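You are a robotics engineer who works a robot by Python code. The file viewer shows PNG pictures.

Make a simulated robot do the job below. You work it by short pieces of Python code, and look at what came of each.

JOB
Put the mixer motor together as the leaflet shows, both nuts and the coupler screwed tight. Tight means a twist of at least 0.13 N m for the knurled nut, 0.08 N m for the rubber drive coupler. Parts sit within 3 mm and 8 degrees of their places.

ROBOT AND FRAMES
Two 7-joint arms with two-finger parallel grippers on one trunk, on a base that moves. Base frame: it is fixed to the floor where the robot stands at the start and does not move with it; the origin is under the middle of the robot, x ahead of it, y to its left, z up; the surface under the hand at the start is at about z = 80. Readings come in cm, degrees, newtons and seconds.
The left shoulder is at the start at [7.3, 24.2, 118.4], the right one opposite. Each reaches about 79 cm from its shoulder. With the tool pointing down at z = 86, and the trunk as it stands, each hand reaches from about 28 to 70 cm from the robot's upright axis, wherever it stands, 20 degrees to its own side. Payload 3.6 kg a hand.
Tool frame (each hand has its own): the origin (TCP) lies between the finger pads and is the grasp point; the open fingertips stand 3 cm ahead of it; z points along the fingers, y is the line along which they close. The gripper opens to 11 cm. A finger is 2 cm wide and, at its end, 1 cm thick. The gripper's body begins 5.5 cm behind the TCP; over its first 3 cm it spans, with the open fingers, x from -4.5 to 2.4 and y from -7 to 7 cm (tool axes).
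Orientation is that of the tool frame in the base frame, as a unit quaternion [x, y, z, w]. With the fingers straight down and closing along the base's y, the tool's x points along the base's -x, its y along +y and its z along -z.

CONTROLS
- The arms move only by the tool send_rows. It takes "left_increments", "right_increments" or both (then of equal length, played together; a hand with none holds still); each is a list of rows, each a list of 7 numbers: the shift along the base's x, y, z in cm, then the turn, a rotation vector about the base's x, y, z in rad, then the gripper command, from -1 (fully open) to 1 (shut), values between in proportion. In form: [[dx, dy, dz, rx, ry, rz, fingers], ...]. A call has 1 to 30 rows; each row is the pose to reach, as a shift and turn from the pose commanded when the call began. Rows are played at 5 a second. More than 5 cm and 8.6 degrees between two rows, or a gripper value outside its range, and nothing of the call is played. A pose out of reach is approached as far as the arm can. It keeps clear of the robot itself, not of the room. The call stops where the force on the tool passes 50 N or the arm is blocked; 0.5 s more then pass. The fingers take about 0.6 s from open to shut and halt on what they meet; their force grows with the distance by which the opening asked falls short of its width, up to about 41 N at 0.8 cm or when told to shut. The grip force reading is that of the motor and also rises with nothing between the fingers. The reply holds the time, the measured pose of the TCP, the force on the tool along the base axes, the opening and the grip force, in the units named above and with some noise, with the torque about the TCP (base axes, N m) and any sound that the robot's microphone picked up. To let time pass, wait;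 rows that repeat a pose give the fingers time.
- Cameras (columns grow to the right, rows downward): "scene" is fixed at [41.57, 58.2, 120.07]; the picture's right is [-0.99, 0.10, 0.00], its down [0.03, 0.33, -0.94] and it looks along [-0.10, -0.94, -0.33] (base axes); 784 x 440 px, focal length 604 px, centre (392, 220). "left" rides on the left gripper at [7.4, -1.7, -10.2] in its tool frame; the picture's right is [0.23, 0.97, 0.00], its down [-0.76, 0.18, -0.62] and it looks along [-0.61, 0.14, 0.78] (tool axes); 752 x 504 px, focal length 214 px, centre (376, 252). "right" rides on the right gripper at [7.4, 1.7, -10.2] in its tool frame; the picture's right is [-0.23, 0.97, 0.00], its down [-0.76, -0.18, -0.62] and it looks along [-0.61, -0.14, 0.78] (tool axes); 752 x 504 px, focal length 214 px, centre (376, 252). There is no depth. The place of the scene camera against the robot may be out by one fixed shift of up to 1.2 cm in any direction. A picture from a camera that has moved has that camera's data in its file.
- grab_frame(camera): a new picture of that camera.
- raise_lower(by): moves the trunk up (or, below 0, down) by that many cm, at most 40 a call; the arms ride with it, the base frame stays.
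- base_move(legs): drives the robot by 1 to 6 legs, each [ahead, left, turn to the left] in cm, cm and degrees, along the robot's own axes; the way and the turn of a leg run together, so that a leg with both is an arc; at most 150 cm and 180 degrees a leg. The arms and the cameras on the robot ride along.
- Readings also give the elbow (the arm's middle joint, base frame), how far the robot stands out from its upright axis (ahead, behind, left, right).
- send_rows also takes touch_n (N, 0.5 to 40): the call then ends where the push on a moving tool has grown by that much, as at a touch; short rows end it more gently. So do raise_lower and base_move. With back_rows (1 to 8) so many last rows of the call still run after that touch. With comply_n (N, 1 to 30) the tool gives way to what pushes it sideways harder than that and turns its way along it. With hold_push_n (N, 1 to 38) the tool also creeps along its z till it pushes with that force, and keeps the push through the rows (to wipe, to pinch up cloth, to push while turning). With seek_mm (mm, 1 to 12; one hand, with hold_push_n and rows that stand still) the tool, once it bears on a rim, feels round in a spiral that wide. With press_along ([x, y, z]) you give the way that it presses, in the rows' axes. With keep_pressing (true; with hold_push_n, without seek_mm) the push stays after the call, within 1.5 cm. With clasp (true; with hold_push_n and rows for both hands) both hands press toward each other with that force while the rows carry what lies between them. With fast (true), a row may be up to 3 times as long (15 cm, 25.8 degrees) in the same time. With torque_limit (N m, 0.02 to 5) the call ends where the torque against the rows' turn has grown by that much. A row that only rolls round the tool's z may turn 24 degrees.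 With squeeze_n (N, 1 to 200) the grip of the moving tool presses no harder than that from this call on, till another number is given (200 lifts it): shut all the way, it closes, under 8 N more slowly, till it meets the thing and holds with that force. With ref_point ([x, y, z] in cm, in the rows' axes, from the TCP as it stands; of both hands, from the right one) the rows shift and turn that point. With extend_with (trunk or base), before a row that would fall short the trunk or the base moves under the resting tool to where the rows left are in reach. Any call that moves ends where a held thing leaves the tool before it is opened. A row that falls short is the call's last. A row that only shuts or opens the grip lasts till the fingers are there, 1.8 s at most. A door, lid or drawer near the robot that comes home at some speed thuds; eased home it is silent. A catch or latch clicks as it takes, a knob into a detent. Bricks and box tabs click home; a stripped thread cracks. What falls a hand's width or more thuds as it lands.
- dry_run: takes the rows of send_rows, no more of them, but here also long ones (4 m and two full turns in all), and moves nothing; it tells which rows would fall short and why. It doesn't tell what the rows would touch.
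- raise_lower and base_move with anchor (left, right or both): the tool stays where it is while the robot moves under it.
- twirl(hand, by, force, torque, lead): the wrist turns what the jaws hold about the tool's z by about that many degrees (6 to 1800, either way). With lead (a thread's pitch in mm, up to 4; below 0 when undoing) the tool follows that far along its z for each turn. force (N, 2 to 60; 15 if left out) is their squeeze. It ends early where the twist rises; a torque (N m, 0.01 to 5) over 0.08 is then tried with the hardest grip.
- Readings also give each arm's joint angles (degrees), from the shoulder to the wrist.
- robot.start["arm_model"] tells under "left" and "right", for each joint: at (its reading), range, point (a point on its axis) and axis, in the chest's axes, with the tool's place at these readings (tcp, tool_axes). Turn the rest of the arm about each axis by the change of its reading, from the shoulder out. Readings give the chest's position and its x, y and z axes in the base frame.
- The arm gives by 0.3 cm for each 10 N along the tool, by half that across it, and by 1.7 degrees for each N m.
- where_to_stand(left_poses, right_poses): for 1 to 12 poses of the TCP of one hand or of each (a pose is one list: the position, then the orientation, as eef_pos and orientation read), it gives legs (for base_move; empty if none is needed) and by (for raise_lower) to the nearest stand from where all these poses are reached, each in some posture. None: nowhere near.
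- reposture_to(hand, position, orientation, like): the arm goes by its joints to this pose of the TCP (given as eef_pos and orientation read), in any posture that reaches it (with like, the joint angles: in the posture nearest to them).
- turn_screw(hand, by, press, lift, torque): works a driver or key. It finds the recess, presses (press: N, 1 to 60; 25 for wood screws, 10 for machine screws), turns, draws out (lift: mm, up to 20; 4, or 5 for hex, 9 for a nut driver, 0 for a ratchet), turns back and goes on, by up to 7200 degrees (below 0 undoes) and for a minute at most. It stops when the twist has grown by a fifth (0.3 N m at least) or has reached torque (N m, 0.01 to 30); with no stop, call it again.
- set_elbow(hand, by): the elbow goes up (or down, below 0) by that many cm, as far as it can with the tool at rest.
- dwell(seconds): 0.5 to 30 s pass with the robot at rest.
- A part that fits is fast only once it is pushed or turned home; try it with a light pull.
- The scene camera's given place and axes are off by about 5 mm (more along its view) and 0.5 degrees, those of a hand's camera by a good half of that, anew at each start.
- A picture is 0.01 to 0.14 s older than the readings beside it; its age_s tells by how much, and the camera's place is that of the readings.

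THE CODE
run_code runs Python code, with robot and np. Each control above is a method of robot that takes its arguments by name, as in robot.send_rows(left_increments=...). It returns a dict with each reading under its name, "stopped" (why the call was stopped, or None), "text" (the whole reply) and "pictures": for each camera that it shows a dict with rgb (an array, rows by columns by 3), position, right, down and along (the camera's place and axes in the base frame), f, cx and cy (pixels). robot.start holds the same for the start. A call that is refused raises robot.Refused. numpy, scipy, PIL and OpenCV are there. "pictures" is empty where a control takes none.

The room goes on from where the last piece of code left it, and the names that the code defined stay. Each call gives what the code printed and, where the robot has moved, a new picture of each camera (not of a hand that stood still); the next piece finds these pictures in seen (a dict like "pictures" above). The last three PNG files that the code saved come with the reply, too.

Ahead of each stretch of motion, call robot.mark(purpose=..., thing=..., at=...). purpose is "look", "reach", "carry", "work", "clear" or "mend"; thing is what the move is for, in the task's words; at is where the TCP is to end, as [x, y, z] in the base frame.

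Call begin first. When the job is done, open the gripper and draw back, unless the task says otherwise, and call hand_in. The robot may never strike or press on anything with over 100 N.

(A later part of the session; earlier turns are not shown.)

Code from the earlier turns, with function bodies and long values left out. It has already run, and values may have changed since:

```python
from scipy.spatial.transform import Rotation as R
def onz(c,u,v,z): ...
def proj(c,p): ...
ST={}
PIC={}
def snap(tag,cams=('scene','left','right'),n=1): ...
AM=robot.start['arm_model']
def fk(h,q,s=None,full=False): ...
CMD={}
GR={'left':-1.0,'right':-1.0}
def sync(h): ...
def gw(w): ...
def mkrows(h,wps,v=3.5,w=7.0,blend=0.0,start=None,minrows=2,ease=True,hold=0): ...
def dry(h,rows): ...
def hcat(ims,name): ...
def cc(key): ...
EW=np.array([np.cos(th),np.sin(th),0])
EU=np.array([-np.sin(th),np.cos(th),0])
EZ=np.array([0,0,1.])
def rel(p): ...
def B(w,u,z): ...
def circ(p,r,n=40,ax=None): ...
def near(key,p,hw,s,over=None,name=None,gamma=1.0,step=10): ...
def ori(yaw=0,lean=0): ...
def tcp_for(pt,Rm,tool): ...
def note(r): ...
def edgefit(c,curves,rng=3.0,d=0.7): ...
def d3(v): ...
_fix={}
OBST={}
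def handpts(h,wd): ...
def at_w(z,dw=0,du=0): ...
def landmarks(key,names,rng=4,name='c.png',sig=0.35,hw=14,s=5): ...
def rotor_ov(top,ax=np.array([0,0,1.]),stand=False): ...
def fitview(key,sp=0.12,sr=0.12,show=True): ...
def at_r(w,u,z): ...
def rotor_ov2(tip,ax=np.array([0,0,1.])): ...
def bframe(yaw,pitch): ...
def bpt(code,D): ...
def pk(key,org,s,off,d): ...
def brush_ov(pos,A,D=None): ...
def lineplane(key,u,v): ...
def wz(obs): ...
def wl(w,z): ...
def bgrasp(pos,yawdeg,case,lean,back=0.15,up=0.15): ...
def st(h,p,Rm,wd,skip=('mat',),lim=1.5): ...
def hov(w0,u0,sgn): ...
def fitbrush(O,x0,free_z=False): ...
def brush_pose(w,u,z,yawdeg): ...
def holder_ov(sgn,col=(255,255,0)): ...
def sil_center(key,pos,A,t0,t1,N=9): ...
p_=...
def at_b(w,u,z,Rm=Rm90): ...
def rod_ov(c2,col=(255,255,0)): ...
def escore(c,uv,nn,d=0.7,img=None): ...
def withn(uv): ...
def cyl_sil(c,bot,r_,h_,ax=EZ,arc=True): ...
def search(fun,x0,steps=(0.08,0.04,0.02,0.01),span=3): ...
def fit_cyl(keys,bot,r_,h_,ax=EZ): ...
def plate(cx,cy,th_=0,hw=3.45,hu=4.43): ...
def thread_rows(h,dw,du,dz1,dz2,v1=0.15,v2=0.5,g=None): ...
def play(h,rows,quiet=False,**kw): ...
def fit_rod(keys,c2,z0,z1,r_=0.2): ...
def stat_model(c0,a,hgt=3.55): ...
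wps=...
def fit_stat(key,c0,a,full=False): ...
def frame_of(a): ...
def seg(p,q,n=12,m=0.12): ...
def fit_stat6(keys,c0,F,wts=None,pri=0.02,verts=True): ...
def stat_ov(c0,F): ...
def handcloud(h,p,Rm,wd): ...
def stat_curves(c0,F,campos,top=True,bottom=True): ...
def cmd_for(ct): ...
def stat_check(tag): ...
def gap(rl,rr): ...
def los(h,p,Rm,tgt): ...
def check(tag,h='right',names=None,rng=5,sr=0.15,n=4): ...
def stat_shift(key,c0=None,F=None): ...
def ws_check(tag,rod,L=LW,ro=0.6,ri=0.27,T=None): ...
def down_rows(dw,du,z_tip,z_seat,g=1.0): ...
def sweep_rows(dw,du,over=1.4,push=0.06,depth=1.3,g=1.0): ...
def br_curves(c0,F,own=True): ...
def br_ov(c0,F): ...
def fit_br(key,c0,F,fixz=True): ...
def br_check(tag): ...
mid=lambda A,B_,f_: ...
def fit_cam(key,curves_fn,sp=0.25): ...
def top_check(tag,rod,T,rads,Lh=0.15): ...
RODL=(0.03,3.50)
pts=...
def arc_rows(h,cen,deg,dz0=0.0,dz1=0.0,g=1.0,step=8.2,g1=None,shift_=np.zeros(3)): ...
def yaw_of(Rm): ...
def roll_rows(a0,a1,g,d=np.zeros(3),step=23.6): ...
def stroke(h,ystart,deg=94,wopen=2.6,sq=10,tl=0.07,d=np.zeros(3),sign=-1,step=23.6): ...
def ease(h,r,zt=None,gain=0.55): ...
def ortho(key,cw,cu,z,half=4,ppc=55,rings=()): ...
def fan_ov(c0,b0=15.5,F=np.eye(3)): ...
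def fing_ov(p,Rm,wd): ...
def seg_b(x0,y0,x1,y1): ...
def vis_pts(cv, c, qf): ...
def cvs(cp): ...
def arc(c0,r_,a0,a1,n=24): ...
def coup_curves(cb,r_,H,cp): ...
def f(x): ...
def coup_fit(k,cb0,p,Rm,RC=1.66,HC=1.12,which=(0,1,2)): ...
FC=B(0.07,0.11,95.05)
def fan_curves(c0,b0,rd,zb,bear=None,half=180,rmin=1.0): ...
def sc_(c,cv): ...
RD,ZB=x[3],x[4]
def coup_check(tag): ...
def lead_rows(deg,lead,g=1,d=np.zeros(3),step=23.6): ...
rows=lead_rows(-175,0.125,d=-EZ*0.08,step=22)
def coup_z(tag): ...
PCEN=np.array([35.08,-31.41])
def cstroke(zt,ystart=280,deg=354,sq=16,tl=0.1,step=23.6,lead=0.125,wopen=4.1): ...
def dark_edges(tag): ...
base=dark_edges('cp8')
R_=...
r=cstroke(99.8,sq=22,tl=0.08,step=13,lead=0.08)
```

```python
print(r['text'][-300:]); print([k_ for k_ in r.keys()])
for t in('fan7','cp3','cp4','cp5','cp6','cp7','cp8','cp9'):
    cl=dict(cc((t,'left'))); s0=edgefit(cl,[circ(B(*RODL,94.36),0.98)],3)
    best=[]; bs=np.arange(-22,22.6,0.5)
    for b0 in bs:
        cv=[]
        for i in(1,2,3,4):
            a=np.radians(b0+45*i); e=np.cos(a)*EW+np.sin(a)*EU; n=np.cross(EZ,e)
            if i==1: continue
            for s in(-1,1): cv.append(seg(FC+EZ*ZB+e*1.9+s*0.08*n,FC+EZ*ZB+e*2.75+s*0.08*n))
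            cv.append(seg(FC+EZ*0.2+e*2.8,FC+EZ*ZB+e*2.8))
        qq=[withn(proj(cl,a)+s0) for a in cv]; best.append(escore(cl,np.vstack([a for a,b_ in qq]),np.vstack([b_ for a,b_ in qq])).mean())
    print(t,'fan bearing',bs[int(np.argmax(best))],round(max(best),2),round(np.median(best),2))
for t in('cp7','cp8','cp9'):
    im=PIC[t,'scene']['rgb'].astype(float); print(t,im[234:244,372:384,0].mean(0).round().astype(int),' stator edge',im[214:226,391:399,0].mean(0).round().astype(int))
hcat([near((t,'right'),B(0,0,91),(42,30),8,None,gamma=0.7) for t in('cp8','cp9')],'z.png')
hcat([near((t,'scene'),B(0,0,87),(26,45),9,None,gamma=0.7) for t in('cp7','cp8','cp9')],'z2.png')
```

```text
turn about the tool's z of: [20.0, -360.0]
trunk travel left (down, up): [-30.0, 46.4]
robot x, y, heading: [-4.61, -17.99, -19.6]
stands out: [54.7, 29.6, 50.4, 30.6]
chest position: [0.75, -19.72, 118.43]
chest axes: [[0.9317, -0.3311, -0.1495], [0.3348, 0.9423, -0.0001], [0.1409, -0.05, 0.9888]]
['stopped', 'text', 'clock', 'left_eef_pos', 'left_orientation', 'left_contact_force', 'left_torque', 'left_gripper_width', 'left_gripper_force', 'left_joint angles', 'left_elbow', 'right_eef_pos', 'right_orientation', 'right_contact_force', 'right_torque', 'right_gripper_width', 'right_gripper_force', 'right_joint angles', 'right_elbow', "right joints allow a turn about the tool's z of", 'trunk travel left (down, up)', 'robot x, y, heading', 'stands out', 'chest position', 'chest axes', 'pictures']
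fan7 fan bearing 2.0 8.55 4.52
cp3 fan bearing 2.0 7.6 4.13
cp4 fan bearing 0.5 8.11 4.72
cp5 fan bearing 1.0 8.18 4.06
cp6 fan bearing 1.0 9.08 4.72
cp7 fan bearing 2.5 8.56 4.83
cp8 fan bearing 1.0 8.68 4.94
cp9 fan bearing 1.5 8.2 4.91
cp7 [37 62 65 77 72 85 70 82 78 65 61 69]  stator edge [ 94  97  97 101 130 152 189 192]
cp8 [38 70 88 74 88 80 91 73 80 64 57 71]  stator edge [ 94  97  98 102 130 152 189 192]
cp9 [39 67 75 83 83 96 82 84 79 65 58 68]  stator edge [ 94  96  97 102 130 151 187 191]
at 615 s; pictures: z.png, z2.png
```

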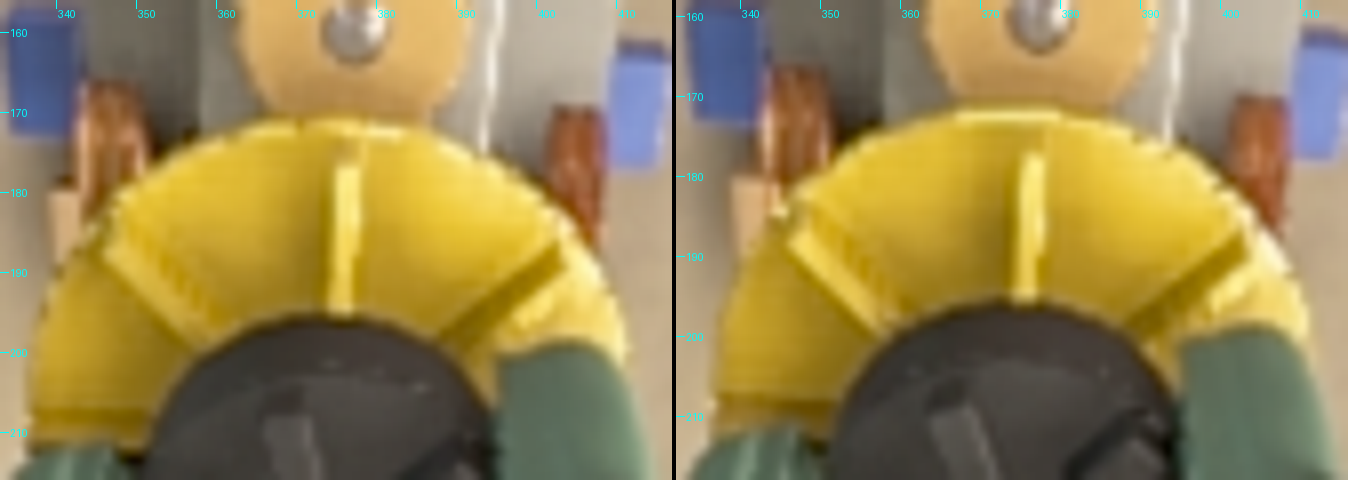

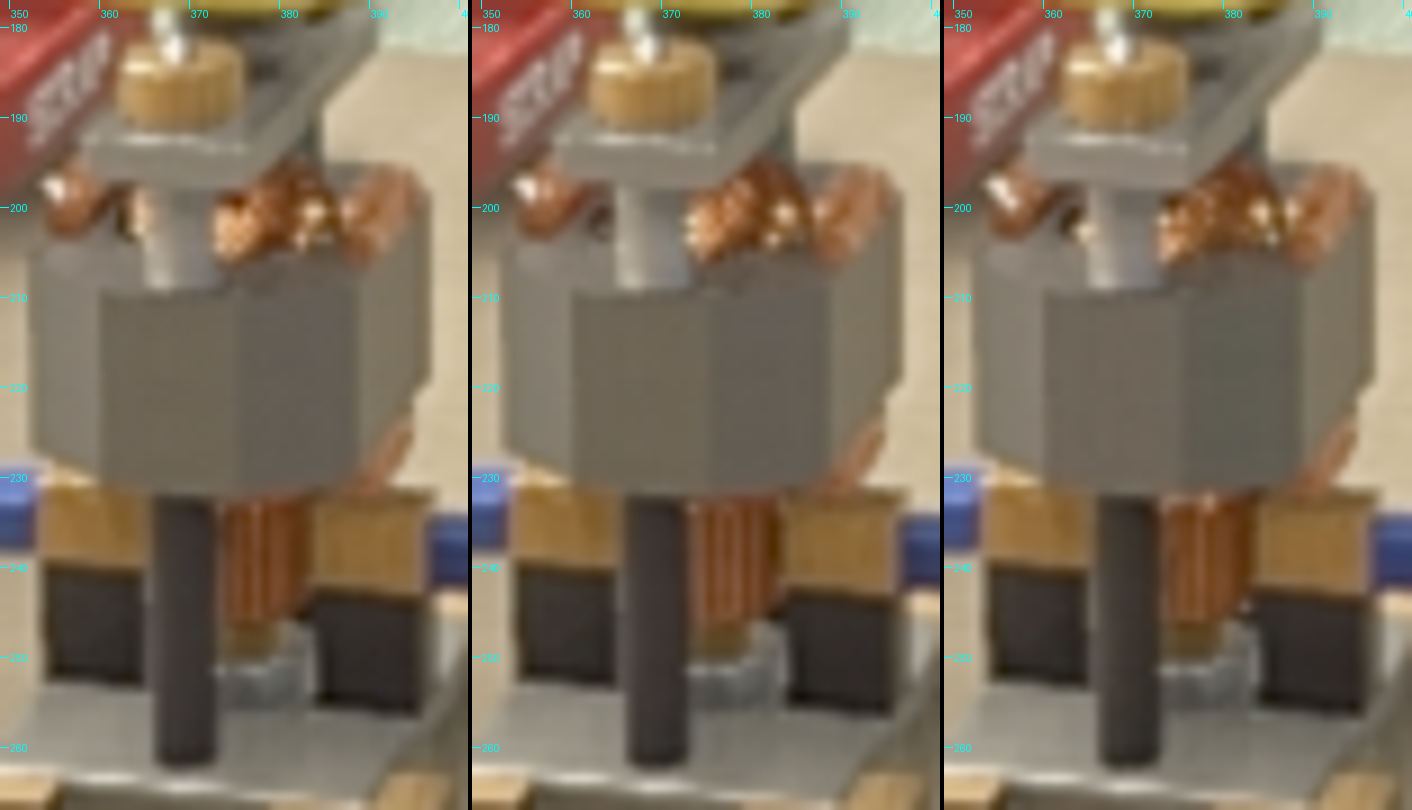

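```python
print([k_[0] for k_ in PIC if k_[1]=='scene'])
ov=[]
for z,r_ in((82.6,1.15),(83.3,1.1),(85.5,1.1),(86.4,1.97),(91,1.97)): ov.append(circ(B(0.07,0.11,z),r_))
tags=[k_[0] for k_ in PIC if k_[1]=='scene']
i=tags.index('r4')
hcat([near((t,'scene'),B(0,0,86),(36,44),6,ov,gamma=0.8) for t in tags[i:i+12:3]],'z.png')
```

```text
['start', 'base', 'sceneavg', 'S', 'w1', 'b1', 'b2', 'b3', 'b4', 'b5', 'b6', 'b7', 'b8', 'b9', 'b10', 'w2', 'w3', 'w4', 'w5', 'w6', 'w7', 'r1', 'r2', 'r3', 'r4', 'n1', 'n2', 'n3', 'n4', 'n5', 'n6', 'n7', 'n8', 'n9', 'f1', 'f2', 'f3', 'f4', 'f5', 'f6', 'f7', 's1', 's2', 's3', 's4', 'res0', 'spA_rel', 'bsB0', 'bsB1', 'bsB2', 'bsB3', 'bsB4', 'bsB5', 'st0', 'st1', 'st2', 'st3', 'st4', 'st6', 'st7', 'st8', 'st9', 'rw0', 'rw1', 'rw2', 'rw3', 'wsA0', 'wsA1', 'wsA2', 'wsA3', 'wsA4', 'wsB0', 'wsB1', 'wsB2', 'wsB3', 'wsB4', 'wsB5', 'wsB6', 'br0', 'br1', 'br2', 'br3', 'br4', 'swB0', 'brk', 'bm0', 'bm1', 'bm2', 'bm3', 'swA0', 'swA1', 'swA2', 'swA3', 'swA4', 'swA5', 'swA6', 'swA7', 'nR0', 'swB2', 'swB3', 'swB4', 'swB5', 'nL0', 'nL1', 'nL2', 'nL3', 'nL4', 'nL5', 'nL6', 'nL7', 'nL8', 'nL9', 'nL10', 'nL11', 'nL12', 'nL13', 'nL14', 'nR1', 'nR2', 'nR3', 'nR4', 'nR5', 'nR14', 'nRdone', 'nRup', 'fan0', 'fan1', 'fan2', 'fan3', 'fan4', 'fan5', 'fan6', 'fan7', 'cp0', 'cp1', 'cp2', 'cp3', 'cp4', 'cp5', 'cp6', 'cp7', 'cp8', 'cp9']
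at 615 s; pictures: z.png
```

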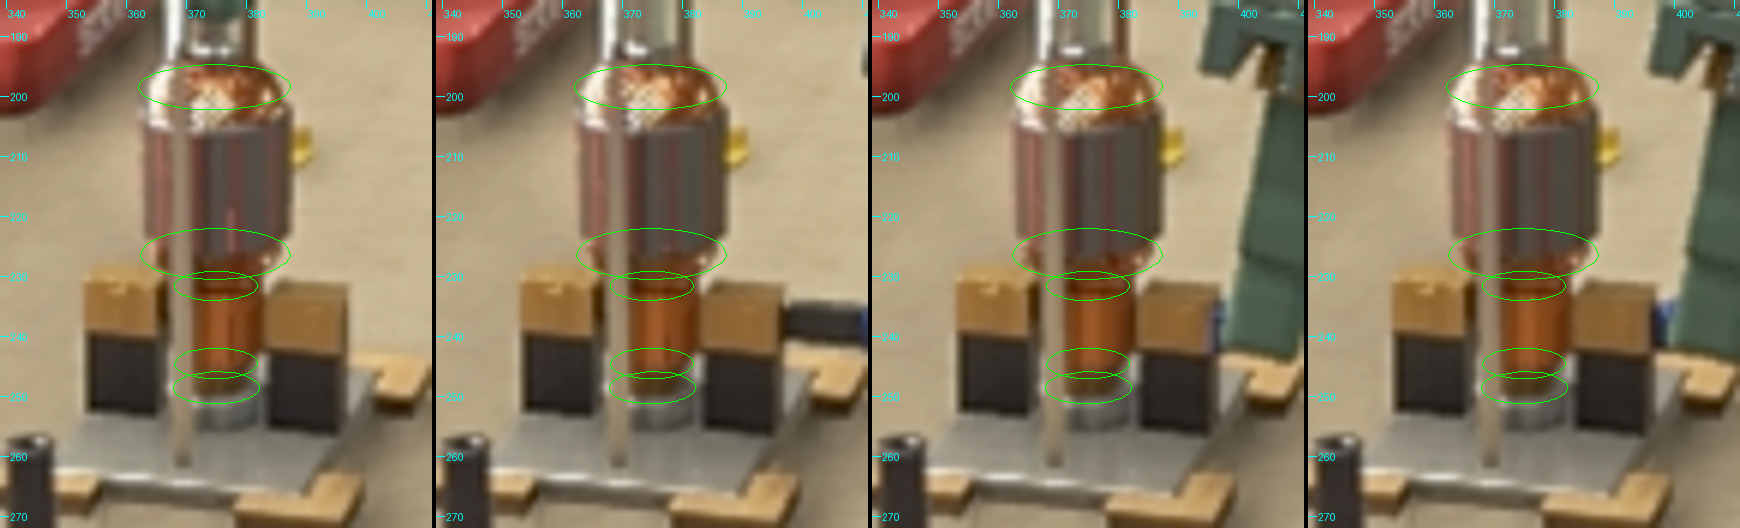

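```python
pcm=B(0.07,0.11,84.6)
L=[]
for k_,c in PIC.items():
    try:
        c2=cc(k_); uv=proj(c2,pcm); d=np.linalg.norm(np.array(c2['position'])-pcm); dep=(pcm-np.array(c2['position']))@np.array(c2['along'])
        if dep>0 and 20<uv[0]<c['rgb'].shape[1]-20 and 20<uv[1]<c['rgb'].shape[0]-20 and k_[1]!='scene':
            v=rel(c2['position'])-rel(pcm); L.append((round(dep,1),round(d,1),k_,uv.round(),'bear %.0f el %.0f'%(np.degrees(np.arctan2(v[1],v[0])),np.degrees(np.arctan2(v[2],np.hypot(v[0],v[1]))))))
    except Exception as e: pass
L.sort(key=lambda x:x[0])
for l in L[:25]: print(l)
print({k_:(v.min(0).round(1),v.max(0).round(1)) for k_,v in _fix['left'].items()})
def boxov(lo,hi):
    o=[]
    for z in(lo[2],hi[2]): o.append(np.array([B(lo[0],lo[1],z),B(hi[0],lo[1],z),B(hi[0],hi[1],z),B(lo[0],hi[1],z),B(lo[0],lo[1],z)]))
    return o
ov=[circ(B(0.07,0.11,83.45),1.12),circ(B(0.07,0.11,85.9),1.12)]+[(a,(255,0,0)) for n_ in('holdN','holdF','capN') for a in boxov(*OBST[n_][1:])]
hcat([near(l[2],pcm,(70,70),4,ov,gamma=0.8) for l in L[:3]],'z.png'); hcat([near(l[2],pcm,(70,70),4,ov,gamma=0.8) for l in L[3:12:3]],'z2.png')
```

```text
(np.float64(7.8), np.float64(11.0), ('swA4', 'right'), array([247.,  83.]), 'bear -175 el 65')
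(np.float64(7.9), np.float64(11.6), ('swA1', 'right'), array([220.,  83.]), 'bear 176 el 61')
(np.float64(8.7), np.float64(12.5), ('swA0', 'right'), array([240.,  78.]), 'bear 175 el 64')
(np.float64(9.1), np.float64(12.4), ('swA3', 'right'), array([263.,  86.]), 'bear -174 el 68')
(np.float64(11.6), np.float64(14.4), ('n4', 'left'), array([403.,  98.]), 'bear 144 el 79')
(np.float64(11.8), np.float64(14.7), ('n3', 'left'), array([399.,  93.]), 'bear 152 el 79')
(np.float64(12.0), np.float64(14.5), ('n5', 'left'), array([399., 110.]), 'bear 138 el 81')
(np.float64(12.5), np.float64(14.2), ('n8', 'left'), array([390., 138.]), 'bear 95 el 84')
(np.float64(12.6), np.float64(14.4), ('n9', 'left'), array([391., 137.]), 'bear 102 el 84')
(np.float64(12.7), np.float64(14.4), ('n6', 'left'), array([389., 142.]), 'bear 92 el 84')
(np.float64(12.8), np.float64(14.4), ('n7', 'left'), array([389., 142.]), 'bear 94 el 84')
(np.float64(14.1), np.float64(14.2), ('b6', 'right'), array([375., 231.]), 'bear 142 el 79')
(np.float64(14.1), np.float64(14.2), ('b7', 'right'), array([375., 230.]), 'bear 141 el 79')
(np.float64(14.1), np.float64(14.2), ('b8', 'right'), array([376., 230.]), 'bear 142 el 79')
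(np.float64(14.1), np.float64(14.2), ('b9', 'right'), array([374., 228.]), 'bear 139 el 79')
(np.float64(14.3), np.float64(15.6), ('res0', 'left'), array([385., 162.]), 'bear 112 el 74')
(np.float64(14.3), np.float64(15.6), ('spA_rel', 'left'), array([386., 161.]), 'bear 113 el 75')
(np.float64(14.4), np.float64(15.7), ('s4', 'left'), array([384., 162.]), 'bear 111 el 74')
(np.float64(14.7), np.float64(14.8), ('w6', 'left'), array([373., 232.]), 'bear -142 el 80')
(np.float64(14.9), np.float64(15.0), ('b5', 'right'), array([376., 226.]), 'bear 140 el 80')
(np.float64(15.9), np.float64(21.6), ('f2', 'left'), array([456., 433.]), 'bear 36 el 35')
(np.float64(16.0), np.float64(21.6), ('st4', 'left'), array([338., 441.]), 'bear 107 el 37')
(np.float64(16.7), np.float64(20.3), ('n2', 'left'), array([274., 357.]), 'bear 123 el 33')
(np.float64(17.0), np.float64(17.2), ('b10', 'right'), array([378., 220.]), 'bear 138 el 82')
(np.float64(17.1), np.float64(17.3), ('w5', 'left'), array([368., 225.]), 'bear -143 el 82')
{'body': (array([ -2.4,  -7.3, -10.5]), array([ 2.4,  7.3, -5.5])), 'conn': (array([-4.5, -2.5, -9.5]), array([-2.4,  2.5, -5.5])), 'cam': (array([  6. ,  -4. , -13.5]), array([ 9.6,  0.6, -9.6])), 'brk': (array([  3. ,  -3.2, -13.3]), array([  6.5,  -0.2, -11.3])), 'flange': (array([ -3.7,  -3.7, -15. ]), array([  3.7,   3.7, -10.5]))}
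at 615 s; pictures: z.png, z2.png
```

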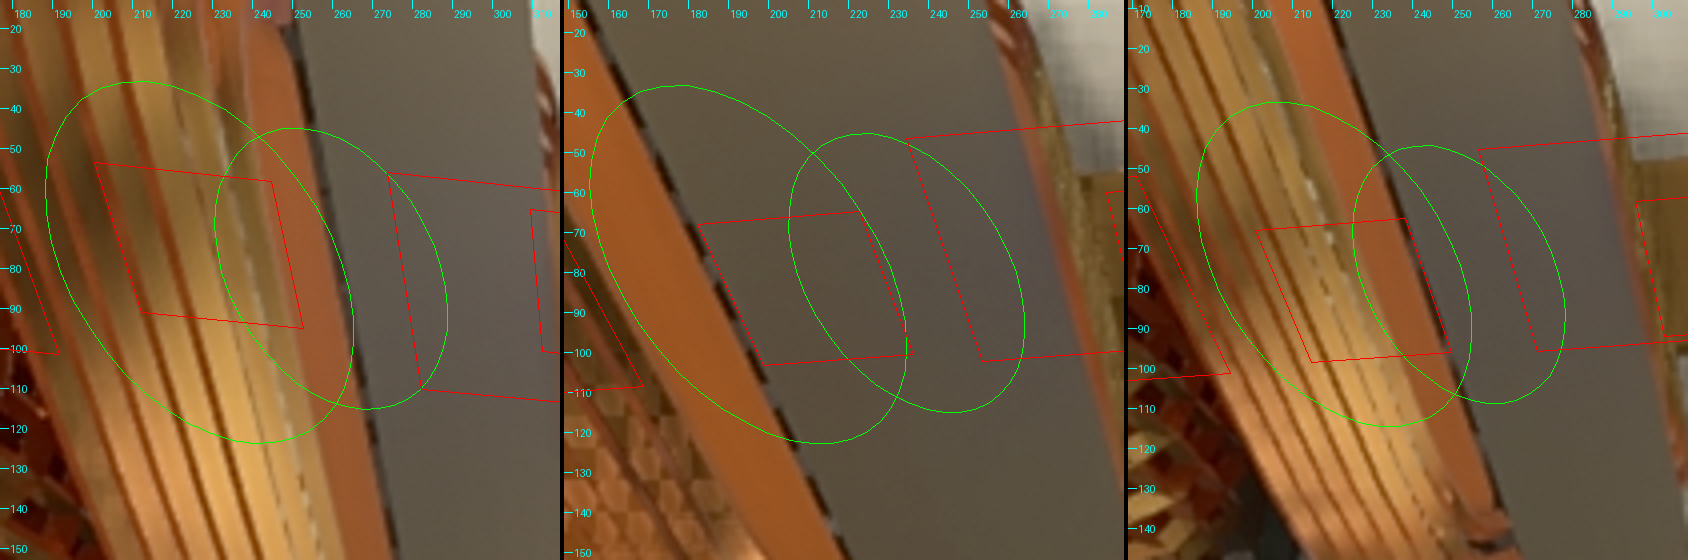

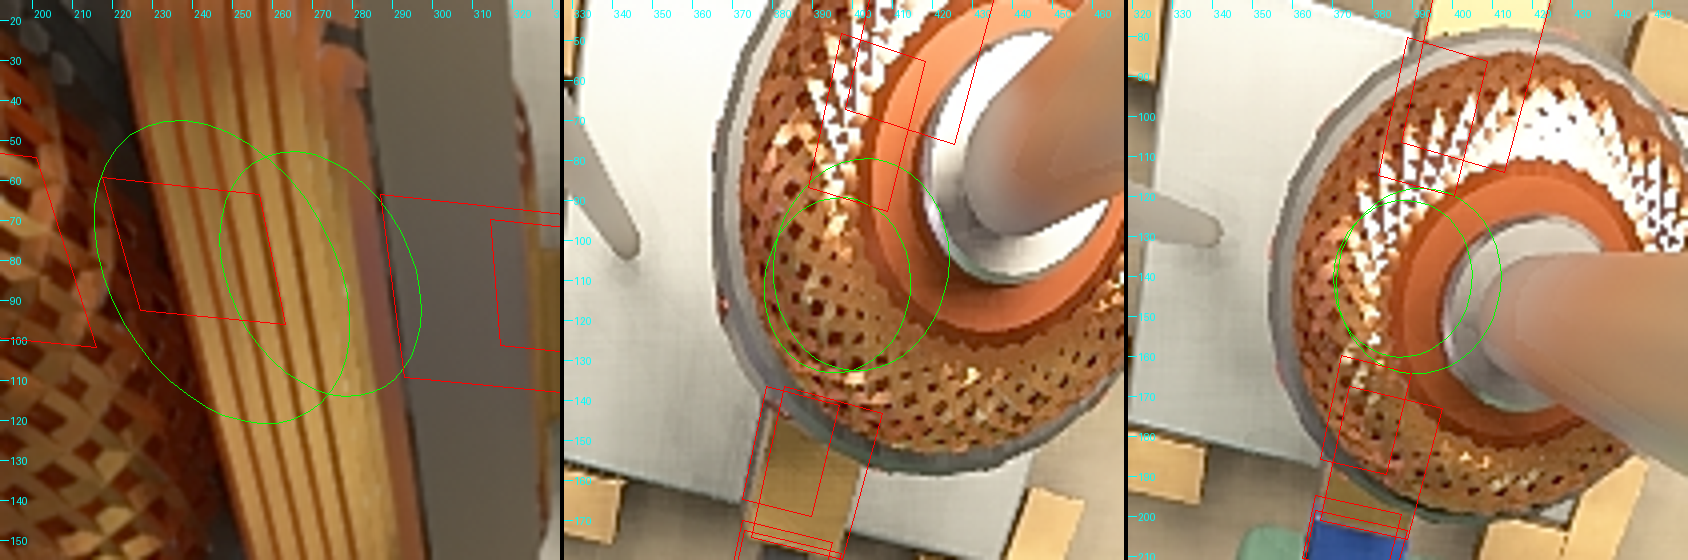

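```python
L2=[l for l in L if int(l[4].split()[-1])<42]
for l in L2[:16]: print(l)
sel=[l for l in L2 if l[2][0] in('f2','st4','n2','cp2','rw1','fan2')]
hcat([near(l[2],pcm,(60,60),4.5,ov,gamma=0.8) for l in sel[:3]],'z.png'); hcat([near(l[2],pcm,(60,60),4.5,ov,gamma=0.8) for l in sel[3:6]],'z2.png')
```

```text
(np.float64(15.9), np.float64(21.6), ('f2', 'left'), array([456., 433.]), 'bear 36 el 35')
(np.float64(16.0), np.float64(21.6), ('st4', 'left'), array([338., 441.]), 'bear 107 el 37')
(np.float64(16.7), np.float64(20.3), ('n2', 'left'), array([274., 357.]), 'bear 123 el 33')
(np.float64(17.3), np.float64(22.5), ('st5', 'left'), array([340., 424.]), 'bear 107 el 40')
(np.float64(17.3), np.float64(22.5), ('st6', 'left'), array([339., 425.]), 'bear 106 el 40')
(np.float64(17.4), np.float64(28.2), ('br1', 'left'), array([116., 330.]), 'bear 84 el 20')
(np.float64(17.9), np.float64(21.1), ('n1', 'left'), array([283., 345.]), 'bear 124 el 36')
(np.float64(18.4), np.float64(18.5), ('f7', 'left'), array([360., 263.]), 'bear 6 el 41')
(np.float64(19.1), np.float64(21.4), ('wsB1', 'right'), array([302., 328.]), 'bear -134 el 30')
(np.float64(19.8), np.float64(20.1), ('f5', 'left'), array([356., 279.]), 'bear 5 el 36')
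(np.float64(19.9), np.float64(29.6), ('br0', 'left'), array([147., 300.]), 'bear 84 el 26')
(np.float64(20.0), np.float64(20.2), ('f6', 'left'), array([358., 279.]), 'bear 5 el 36')
(np.float64(20.3), np.float64(20.6), ('f4', 'left'), array([356., 281.]), 'bear 5 el 36')
(np.float64(20.7), np.float64(22.4), ('wsB0', 'right'), array([309., 309.]), 'bear -134 el 35')
(np.float64(21.0), np.float64(31.0), ('fan1', 'right'), array([586., 350.]), 'bear -88 el 19')
(np.float64(21.0), np.float64(31.1), ('fan2', 'right'), array([587., 352.]), 'bear -88 el 19')
at 615 s; pictures: z.png, z2.png
```

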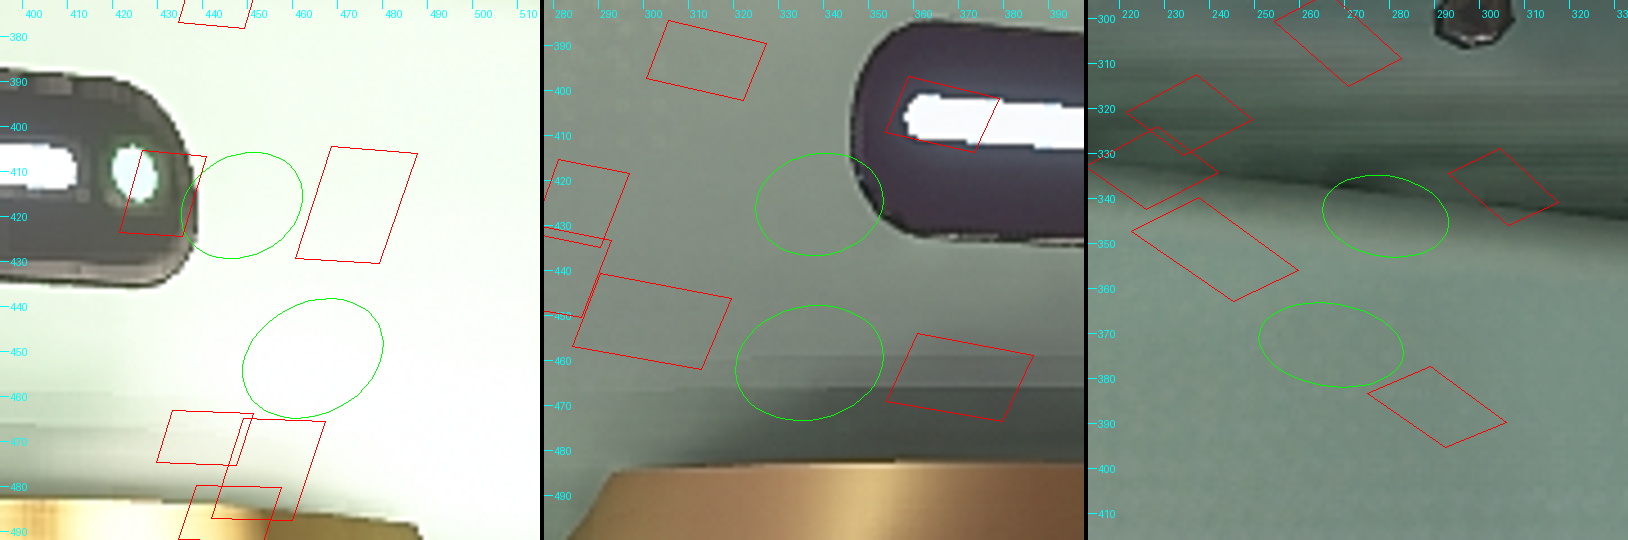

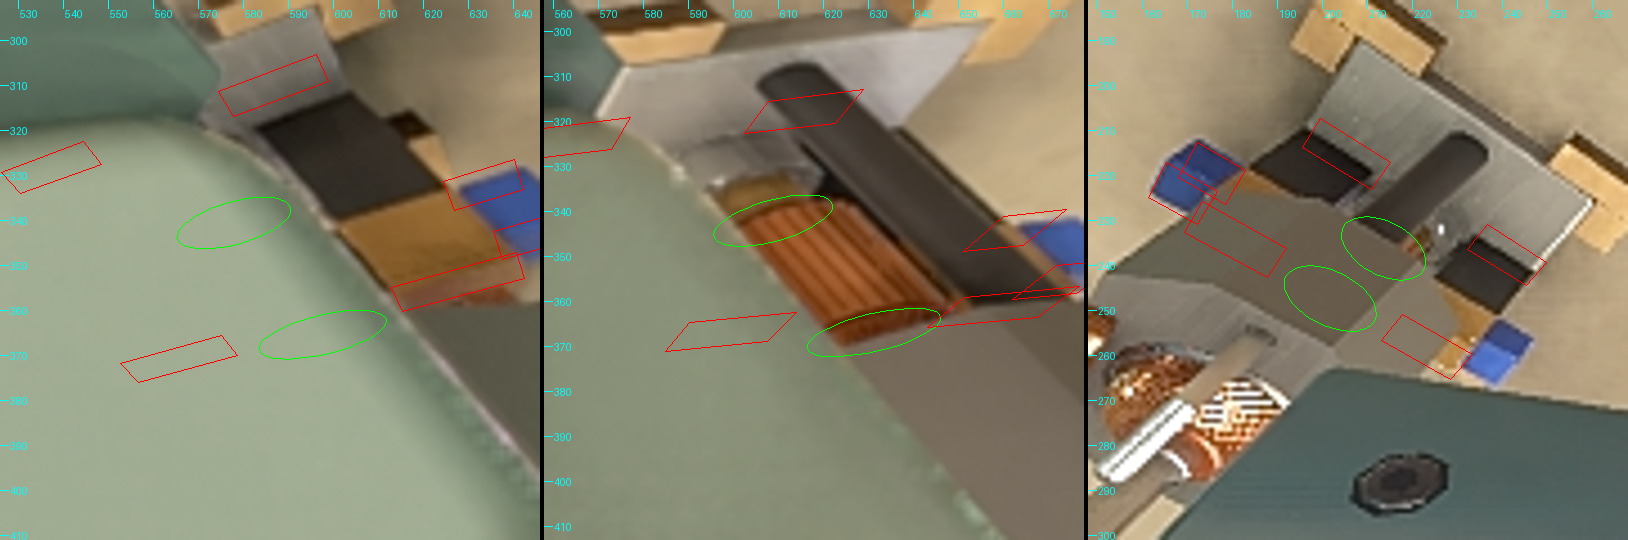

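```python
AX=B(0.07,0.11,0)
def side_R(bear,alpha):
    """fingers point along bench bearing `bear` (0 = away from the robot), alpha below level; camera up"""
    b=np.radians(bear); a=np.radians(alpha); e=np.cos(b)*EW+np.sin(b)*EU
    z=e*np.cos(a)-EZ*np.sin(a); x=EZ*np.cos(a)+e*np.sin(a); return np.array([x,np.cross(z,x),z]).T
def q_of(Rm): return R.from_matrix(Rm).as_quat().tolist()
def to_rows(h,poses,g):
    p0,R0=CMD[h]; return np.array([[*(p-p0),*R.from_matrix(Rm@R0.T).as_rotvec(),g] for p,Rm in poses])
print(ST['left_joint angles'],[j['range'] for j in robot.start['arm_model']['left']['joints']] if 'joints' in robot.start['arm_model']['left'] else robot.start['arm_model']['left'].keys())
for bear in(0,-12):
    Rs=side_R(bear,13); pG=tcp_for(B(0.07,0.11,84.0),Rs,[0,0,2.7]); pPre=pG-Rs[:,2]*6.0
    print(bear,rel(pG).round(1),rel(pPre).round(1),'wrist',rel(pPre-Rs[:,2]*19).round(1))
    print(robot.dry_run(left_increments=to_rows('left',[(pPre+EU*8+EZ*4,Rs),(pPre,Rs),(pG,Rs)],gw(3)).tolist())['text'])
    print(robot.where_to_stand(left_poses=[[*pPre,*q_of(Rs)],[*pG,*q_of(Rs)]],right_poses=[[*CMD['right'][0],*q_of(CMD['right'][1])],[*CMD['right'][0],*q_of(ori(100))]])['text'])
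print(rel(np.array(ST['chest position'])),rel(np.array([-4.61,-17.99,0])))
```

```text
[113.1, 42.1, -111.8, 103.9, 124.9, -90.4, 33.3] dict_keys(['at', 'range', 'point', 'axis', 'slides', 'tcp', 'tool_axes'])
0 [-2.6  0.1 84.6] [-8.4  0.1 86. ] wrist [-26.9   0.1  90.2]
left hand would fall short: row 1, 2, 3 (row 1: the arm would meet the other arm; short by 17.0 cm and 114.0 degrees; another posture of the arm reaches the last pose; with extend_with the robot looks for a place from which the rows are in reach)
legs: []
by: 10.0
-12 [-2.5  0.7 84.6] [-8.2  1.9 86. ] wrist [-26.3   5.7  90.2]
left hand would fall short: row 1, 2, 3 (row 1: the arm would meet the other arm; short by 16.0 cm and 121.0 degrees; another posture of the arm reaches the last pose; with extend_with the robot looks for a place from which the rows are in reach)
legs: []
by: 10.0
[-36.308  -0.252 118.43 ] [-41.938  -0.41    0.   ]
at 615 s; pictures: scene
```

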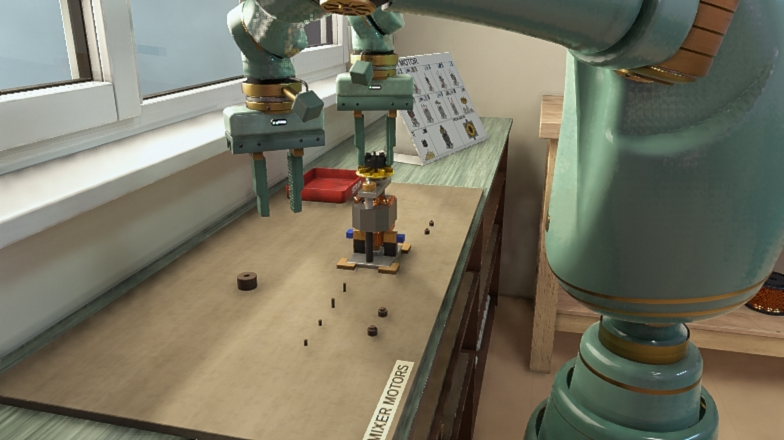

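```python
AM=robot.start['arm_model']; print({k_:np.round(v,2).tolist() for k_,v in AM['left'].items()})
def fk(h,qd,st=None):
    st=st or ST; m=AM[h]; Rm=np.eye(3); t=np.zeros(3); pts=[]
    for i in range(7):
        ax=Rm@np.array(m['axis'][i]); pt=Rm@np.array(m['point'][i])+t; pts.append(pt)
        Ri=R.from_rotvec(ax/np.linalg.norm(ax)*np.radians(qd[i]-m['at'][i])).as_matrix()
        Rm=Ri@Rm; t=Ri@(t-pt)+pt
    C=np.array(st['chest axes']).T; c0=np.array(st['chest position'])
    return c0+C@(Rm@np.array(m['tcp'])+t),C@Rm@np.array(m['tool_axes']).T,np.array([c0+C@p_ for p_ in pts])
p_,R_,pts=fk('left',ST['left_joint angles']); print(p_.round(2),ST['left_eef_pos'],R_.round(2)); print(rel(pts).round(1))
Rs=side_R(0,13); pG=tcp_for(B(0.07,0.11,84.0),Rs,[0,0,2.7]); pPre=pG-Rs[:,2]*4.5
def lean_R(yaw,bear,alpha):
    """vertical hand at `yaw`, then tipped so that the fingers point along bearing, alpha below level"""
    b=np.radians(bear); e=np.cos(b)*EW+np.sin(b)*EU; ax=np.cross(-EZ,e)
    return R.from_rotvec(ax*np.radians(90-alpha)).as_matrix()@ori(yaw)
print(np.abs(lean_R(-180,0,13)-Rs).max())
wps=[(B(-3,19,96),lean_R(-110,0,65),gw(3)),(B(-8,12,92),lean_R(-160,0,35),gw(3)),(B(-8.5,4,89.5),lean_R(-180,0,18),gw(3)),(pPre+EZ*2-EW*0.8,Rs,gw(3)),(pPre,Rs,gw(3)),(pG,Rs,gw(3))]
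rows=mkrows('left',wps,v=3,w=8,blend=1.0); print(len(rows)); print(dry('left',rows))
```

```text
Traceback (most recent call last):
  File "code224", line 1, in <module>
    AM=robot.start['arm_model']; print({k_:np.round(v,2).tolist() for k_,v in AM['left'].items()})
                                           ~~~~~~~~^^^^^
numpy._core._exceptions._UFuncOutputCastingError: Cannot cast ufunc 'multiply' output from dtype('float64') to dtype('bool') with casting rule 'same_kind'
at 615 s; pictures: none, as the robot has not moved
```

```python
print(AM['left'])
def fk(h,qd,st=None):
    st=st or ST; m=AM[h]; Rm=np.eye(3); t=np.zeros(3); pts=[]
    for i in range(7):
        ax=Rm@np.array(m['axis'][i]); pt=Rm@np.array(m['point'][i])+t; pts.append(pt)
        Ri=R.from_rotvec(ax/np.linalg.norm(ax)*np.radians(qd[i]-m['at'][i])).as_matrix()
        Rm=Ri@Rm; t=Ri@(t-pt)+pt
    C=np.array(st['chest axes']).T; c0=np.array(st['chest position'])
    return c0+C@(Rm@np.array(m['tcp'])+t),C@Rm@np.array(m['tool_axes']).T,np.array([c0+C@p_ for p_ in pts])
p_,R_,pts=fk('left',ST['left_joint angles']); print(p_.round(2),ST['left_eef_pos'],R_.round(2)); print(rel(pts).round(1))
Rs=side_R(0,13); pG=tcp_for(B(0.07,0.11,84.0),Rs,[0,0,2.7]); pPre=pG-Rs[:,2]*4.5
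def lean_R(yaw,bear,alpha):
    """vertical hand at `yaw`, then tipped so that the fingers point along bearing, alpha below level"""
    b=np.radians(bear); e=np.cos(b)*EW+np.sin(b)*EU; ax=np.cross(-EZ,e)
    return R.from_rotvec(ax*np.radians(90-alpha)).as_matrix()@ori(yaw)
print(np.abs(lean_R(-180,0,13)-Rs).max())
wps=[(B(-3,19,96),lean_R(-110,0,65),gw(3)),(B(-8,12,92),lean_R(-160,0,35),gw(3)),(B(-8.5,4,89.5),lean_R(-180,0,18),gw(3)),(pPre+EZ*2-EW*0.8,Rs,gw(3)),(pPre,Rs,gw(3)),(pG,Rs,gw(3))]
rows=mkrows('left',wps,v=3,w=8,blend=1.0); print(len(rows)); print(dry('left',rows))
```

```text
{'at': [121.13, 11.64, -97.9, 113.43, 137.72, -94.17, 126.6], 'range': [[-66.0, 170.0], [-23.0, 147.0], [-147.0, 147.0], [2.0, 144.0], [-164.0, 164.0], [-164.0, 164.0], [-172.0, 172.0]], 'point': [[1.94, 17.39, 0.02], [1.94, 24.19, 0.02], [9.78, 26.08, 4.76], [28.8, 27.66, 15.78], [30.29, 18.13, 15.15], [28.12, -0.87, 10.95], [28.93, -0.87, 5.51]], 'axis': [[0.0, -1.0, 0.0002], [-0.5174, 0.0002, 0.8558], [-0.8382, -0.2018, -0.5067], [0.4888, 0.1344, -0.862], [0.1112, 0.9704, 0.2143], [-0.7616, 0.5162, 0.3918], [-0.1478, 0.0001, 0.989]], 'slides': [False, False, False, False, False, False, False], 'tcp': [30.93, -0.88, -7.84], 'tool_axes': [[-0.989, -0.0001, -0.1478], [-0.0001, 1.0, -0.0001], [0.1478, -0.0001, -0.989]]}
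[ 48.4  -14.9   97.78] [48.29, -15.0, 97.76] [[-0.31  0.95 -0.01]
 [ 0.95  0.31 -0.  ]
 [-0.   -0.01 -1.  ]]
[[-34.4  17.1 118.2]
 [-34.4  23.9 118.2]
 [-27.6  30.2 119.9]
 [ -9.9  42.8 123.4]
 [ -2.8  36.6 121.5]
 [  7.1  20.3 116.8]
 [  7.1  20.3 111.3]]
1.6046683831607547e-16
25
left hand would fall short: row 10, 11, 12, 13, 14, 15, 16, 17, 18, 19, 20, 21, 22, 23, 24, 25 (row 10: joint 4 at its end (1 is at the shoulder); short by 0.6 cm and 4.0 degrees; another posture of the arm reaches the last pose; with extend_with the robot looks for a place from which the rows are in reach)
at 615 s; pictures: scene
```

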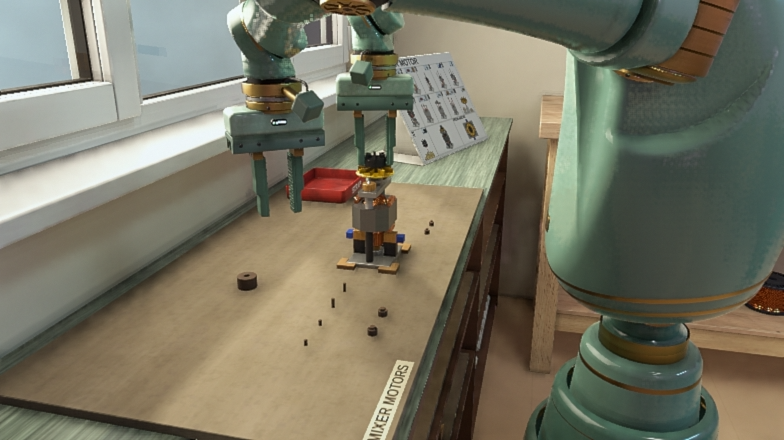

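```python
from scipy.optimize import least_squares
def ik(h,p,Rm,q0,st=None,wreg=0.01):
    rg=np.array(AM[h]['range'])
    def f(q):
        a,b,_=fk(h,q,st); return np.r_[a-p,R.from_matrix(b@Rm.T).as_rotvec()*30,(q-q0)*wreg]
    s=least_squares(f,np.clip(q0,rg[:,0]+1,rg[:,1]-1),bounds=(rg[:,0],rg[:,1])); a,b,pts=fk(h,s.x,st)
    return s.x,np.linalg.norm(a-p),pts
def follow(h,rows,st=None,q0=None,start=None):
    q=np.array(q0 if q0 is not None else ST[h+'_joint angles'],float); p0,R0=start or CMD[h]; out=[]
    for rw in rows:
        q,e,pts=ik(h,p0+rw[:3],R.from_rotvec(rw[3:6]).as_matrix()@R0,q,st,0.003); out.append((q.copy(),e,pts))
    return out
o=follow('left',rows)
for i in(5,9,12,16,20,24): print(i,o[i][0].round(),round(o[i][1],2),'elbow',rel(o[i][2][3]).round(),'wrist',rel(o[i][2][5]).round(),'d',np.linalg.norm(o[i][2][5]-o[i][2][1]).round(1))
wps=[(B(2,16,90),lean_R(-110,0,72),gw(3)),(B(-4,12,86.8),lean_R(-160,0,42),gw(3)),(B(-8.3,8,87),lean_R(-180,0,20),gw(3)),(B(-9.0,3.5,86.8),Rs,gw(3)),(pPre+EZ*0.6-EW*2,Rs,gw(3)),(pPre,Rs,gw(3)),(pG,Rs,gw(3))]
rows=mkrows('left',wps,v=3,w=8,blend=1.0); print(len(rows)); print(dry('left',rows))
o=follow('left',rows)
for i in range(1,len(rows),3): print(i,o[i][0].round(),round(o[i][1],2),'elbow',rel(o[i][2][3]).round(),'wrist',rel(o[i][2][5]).round(),'d',np.linalg.norm(o[i][2][5]-o[i][2][1]).round(1))
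```

```text
5 [ 112.   48. -112.  130.  100.  -91.   24.] 0.0 elbow [-12.  45. 122.] wrist [ -4.  18. 115.] d 30.8
9 [ 108.   47. -116.  144.   80.  -96.   17.] 0.63 elbow [-11.  45. 121.] wrist [-12.  17. 112.] d 24.2
12 [ 106.   29. -126.  144.   72. -112.   27.] 2.37 elbow [ -6.  37. 120.] wrist [-16.  13. 108.] d 24.2
16 [ 103.   -0. -142.  144.   84. -146.   55.] 0.87 elbow [ -3.  22. 118.] wrist [-23.  10. 102.] d 24.2
20 [  96.  -23. -146.  123.  105. -164.   60.] 1.22 elbow [ -6.  10. 115.] wrist [-25.   2.  94.] d 33.9
24 [  87.  -18. -147.  108.   83. -154.   39.] 0.0 elbow [ -6.  13. 110.] wrist [-21.   0.  89.] d 40.0
26
left hand would fall short: row 18, 19, 20, 21, 22, 23, 24, 25, 26 (row 18: the arm would meet the robot's body; short by 0.7 cm and 3.0 degrees; another posture of the arm reaches the last pose; with extend_with the robot looks for a place from which the rows are in reach)
1 [ 111.   42. -112.  107.  119.  -89.   30.] 0.0 elbow [-10.  43. 123.] wrist [  6.  19. 115.] d 40.3
4 [ 107.   42. -111.  116.  104.  -87.   19.] 0.0 elbow [ -9.  43. 121.] wrist [  1.  17. 112.] d 36.7
7 [ 102.   42. -112.  123.   87.  -85.    8.] 0.0 elbow [ -9.  43. 118.] wrist [ -3.  16. 109.] d 33.7
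10 [  99.   37. -117.  131.   72.  -93.    8.] 0.0 elbow [ -8.  41. 117.] wrist [ -8.  14. 106.] d 30.4
13 [  95.   29. -125.  136.   60. -108.   11.] 0.0 elbow [ -6.  37. 115.] wrist [-14.  12. 102.] d 28.1
16 [  87.   20. -132.  137.   56. -133.   16.] 0.0 elbow [ -5.  33. 110.] wrist [-20.  11.  98.] d 27.7
19 [  58.   21. -119.  130.   42. -164.    1.] 0.0 elbow [-13.  33.  97.] wrist [-26.   7.  94.] d 30.9
22 [  52.    9. -116.  115.   34. -161.   -6.] 0.0 elbow [-14.  26.  95.] wrist [-26.   1.  90.] d 37.3
25 [  63.    7. -121.  108.   35. -148.   -7.] 0.0 elbow [-10.  25.  99.] wrist [-21.   0.  89.] d 40.0
at 615 s; pictures: scene
```

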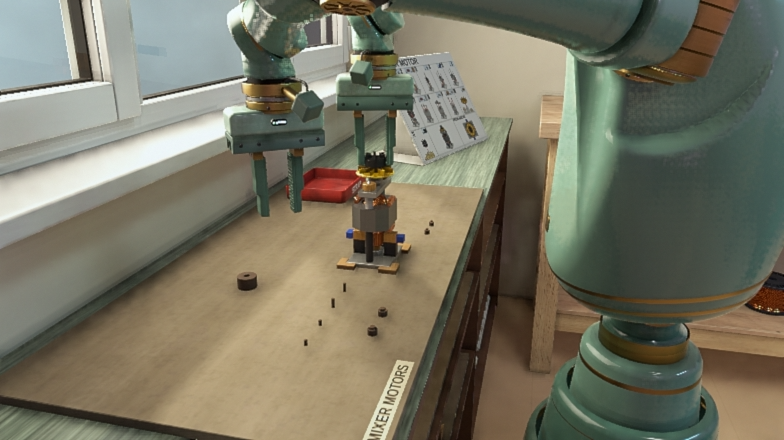

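```python
def emu(dw,dz,wps,ride_left=True,show=True):
    """robot moved by (-dw along w, +dz up)  ==  world moved by (+dw,-dz)"""
    off=EW*dw-EZ*dz
    rowsL=mkrows('left',[(p+off,Rm,g) for p,Rm,g in wps],v=3.2,w=8.3,blend=1.0)
    if len(rowsL)>29: rowsL=rowsL[np.linspace(0,len(rowsL)-1,29).round().astype(int)]
    rowR=np.r_[off+EZ*1.0,EZ*np.radians(134),gw(5)]
    rl=np.vstack([np.r_[np.zeros(6),GR['left']],rowsL]); rr=np.tile(rowR,(len(rl),1))
    t=robot.dry_run(left_increments=rl.tolist(),right_increments=rr.tolist())['text']
    print((dw,dz),len(rl),t[:330]); return rowsL
def path(bear,alpha=13):
    Rs=side_R(bear,alpha); pG=tcp_for(B(0.07,0.11,84.0),Rs,[0,0,2.7]); pPre=pG-Rs[:,2]*4.5
    return [(B(-4,14,90),lean_R(-125,0,62),gw(3)),(B(-7.5,9,87.2),lean_R(-170,0,30),gw(3)),(B(-9.0,4.0,86.8),Rs,gw(3)),(pPre-Rs[:,2]*2,Rs,gw(3)),(pPre,Rs,gw(3)),(pG,Rs,gw(3))]
for dw,dz in((0,10),(0,16),(8,0),(12,0),(16,0),(8,8)):
    emu(dw,dz,path(0))
cs=cc(('cp9','scene'))
for nm,uv in(('table leg',(541,372)),('table rail far right',(784,352))): print(nm,onz(cs,*uv,0).round(0))
```

```text
(0, 10) 25 every row is in reach
(0, 16) 25 every row is in reach
(8, 0) 25 every row is in reach
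(12, 0) 25 every row is in reach
(16, 0) 25 every row is in reach
(8, 8) 25 every row is in reach
table leg [ -29. -116.    0.]
table rail far right [-123. -120.    0.]
at 615 s; pictures: scene
```

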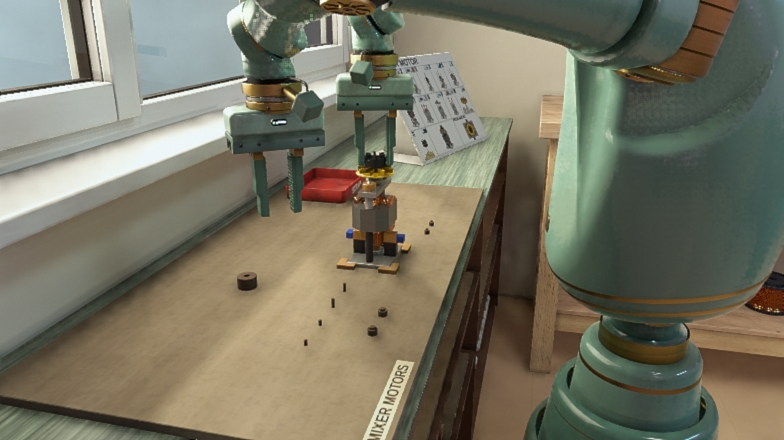

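```python
h='right'; pc,Rc=CMD[h]; y=(yaw_of(Rc)+90)%360-90; g=gw(5.2); d=np.r_[PCEN-pc[:2],100.4-pc[2]]
robot.mark(purpose='clear',thing='rubber drive coupler',at=(pc+d).tolist())
r=play(h,[[0,0,0,0,0,0,g],[*d,0,0,0,g]]+roll_rows(0,60-y,g,d))
Rs=side_R(0,13); pG=tcp_for(B(0.07,0.11,84.0),Rs,[0,0,2.7])
robot.mark(purpose='reach',thing='rotor',at=pG.tolist())
r=note(robot.raise_lower(by=13,anchor='both')); print(r['text'])
sync('left'); sync('right'); print(rel(CMD['left'][0]),rel(CMD['right'][0]))
```

```text
t=617.0 right pos [35.18, -31.43, 100.41] F [0.6, 0.3, 1.1] T [0.03, -0.01, 0.02] w 5.21 gf 0.1 | stopped: None | right joints allow a turn about the tool's z of: [160.0, -270.0]
clock: 619.5
left_eef_pos: [48.42, -14.95, 97.61]
left_orientation: [0.585, 0.811, -0.004, -0.003]
left_contact_force: [-0.1, -0.1, 0.8]
left_torque: [-0.02, 0.01, 0.0]
left_gripper_width: 2.96
left_gripper_force: 0.2
left_joint angles: [91.2, 35.0, -114.0, 88.3, 110.8, -76.3, 23.0]
left_elbow: [38.19, 9.13, 129.22]
right_eef_pos: [35.17, -31.42, 100.36]
right_orientation: [-0.346, 0.938, 0.0, 0.0]
right_contact_force: [-0.3, -0.4, 0.7]
right_torque: [0.0, 0.01, 0.02]
right_gripper_width: 5.21
right_gripper_force: 0.3
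right_joint angles: [92.9, 7.6, -111.6, 90.0, 112.7, -81.0, 45.7]
right_elbow: [20.08, -53.84, 130.08]
trunk travel left (down, up): [-43.0, 33.4]
robot x, y, heading: [-4.61, -17.99, -19.6]
stands out: [54.7, 29.6, 47.5, 32.1]
chest position: [-2.43, -18.63, 131.34]
chest axes: [[0.9406, -0.3343, -0.0586], [0.3349, 0.9423, -0.0001], [0.0553, -0.0195, 0.9983]]
[ 6.926 20.221 97.711] [  0.064   0.293 100.387]
at 620 s; pictures: scene, right
```

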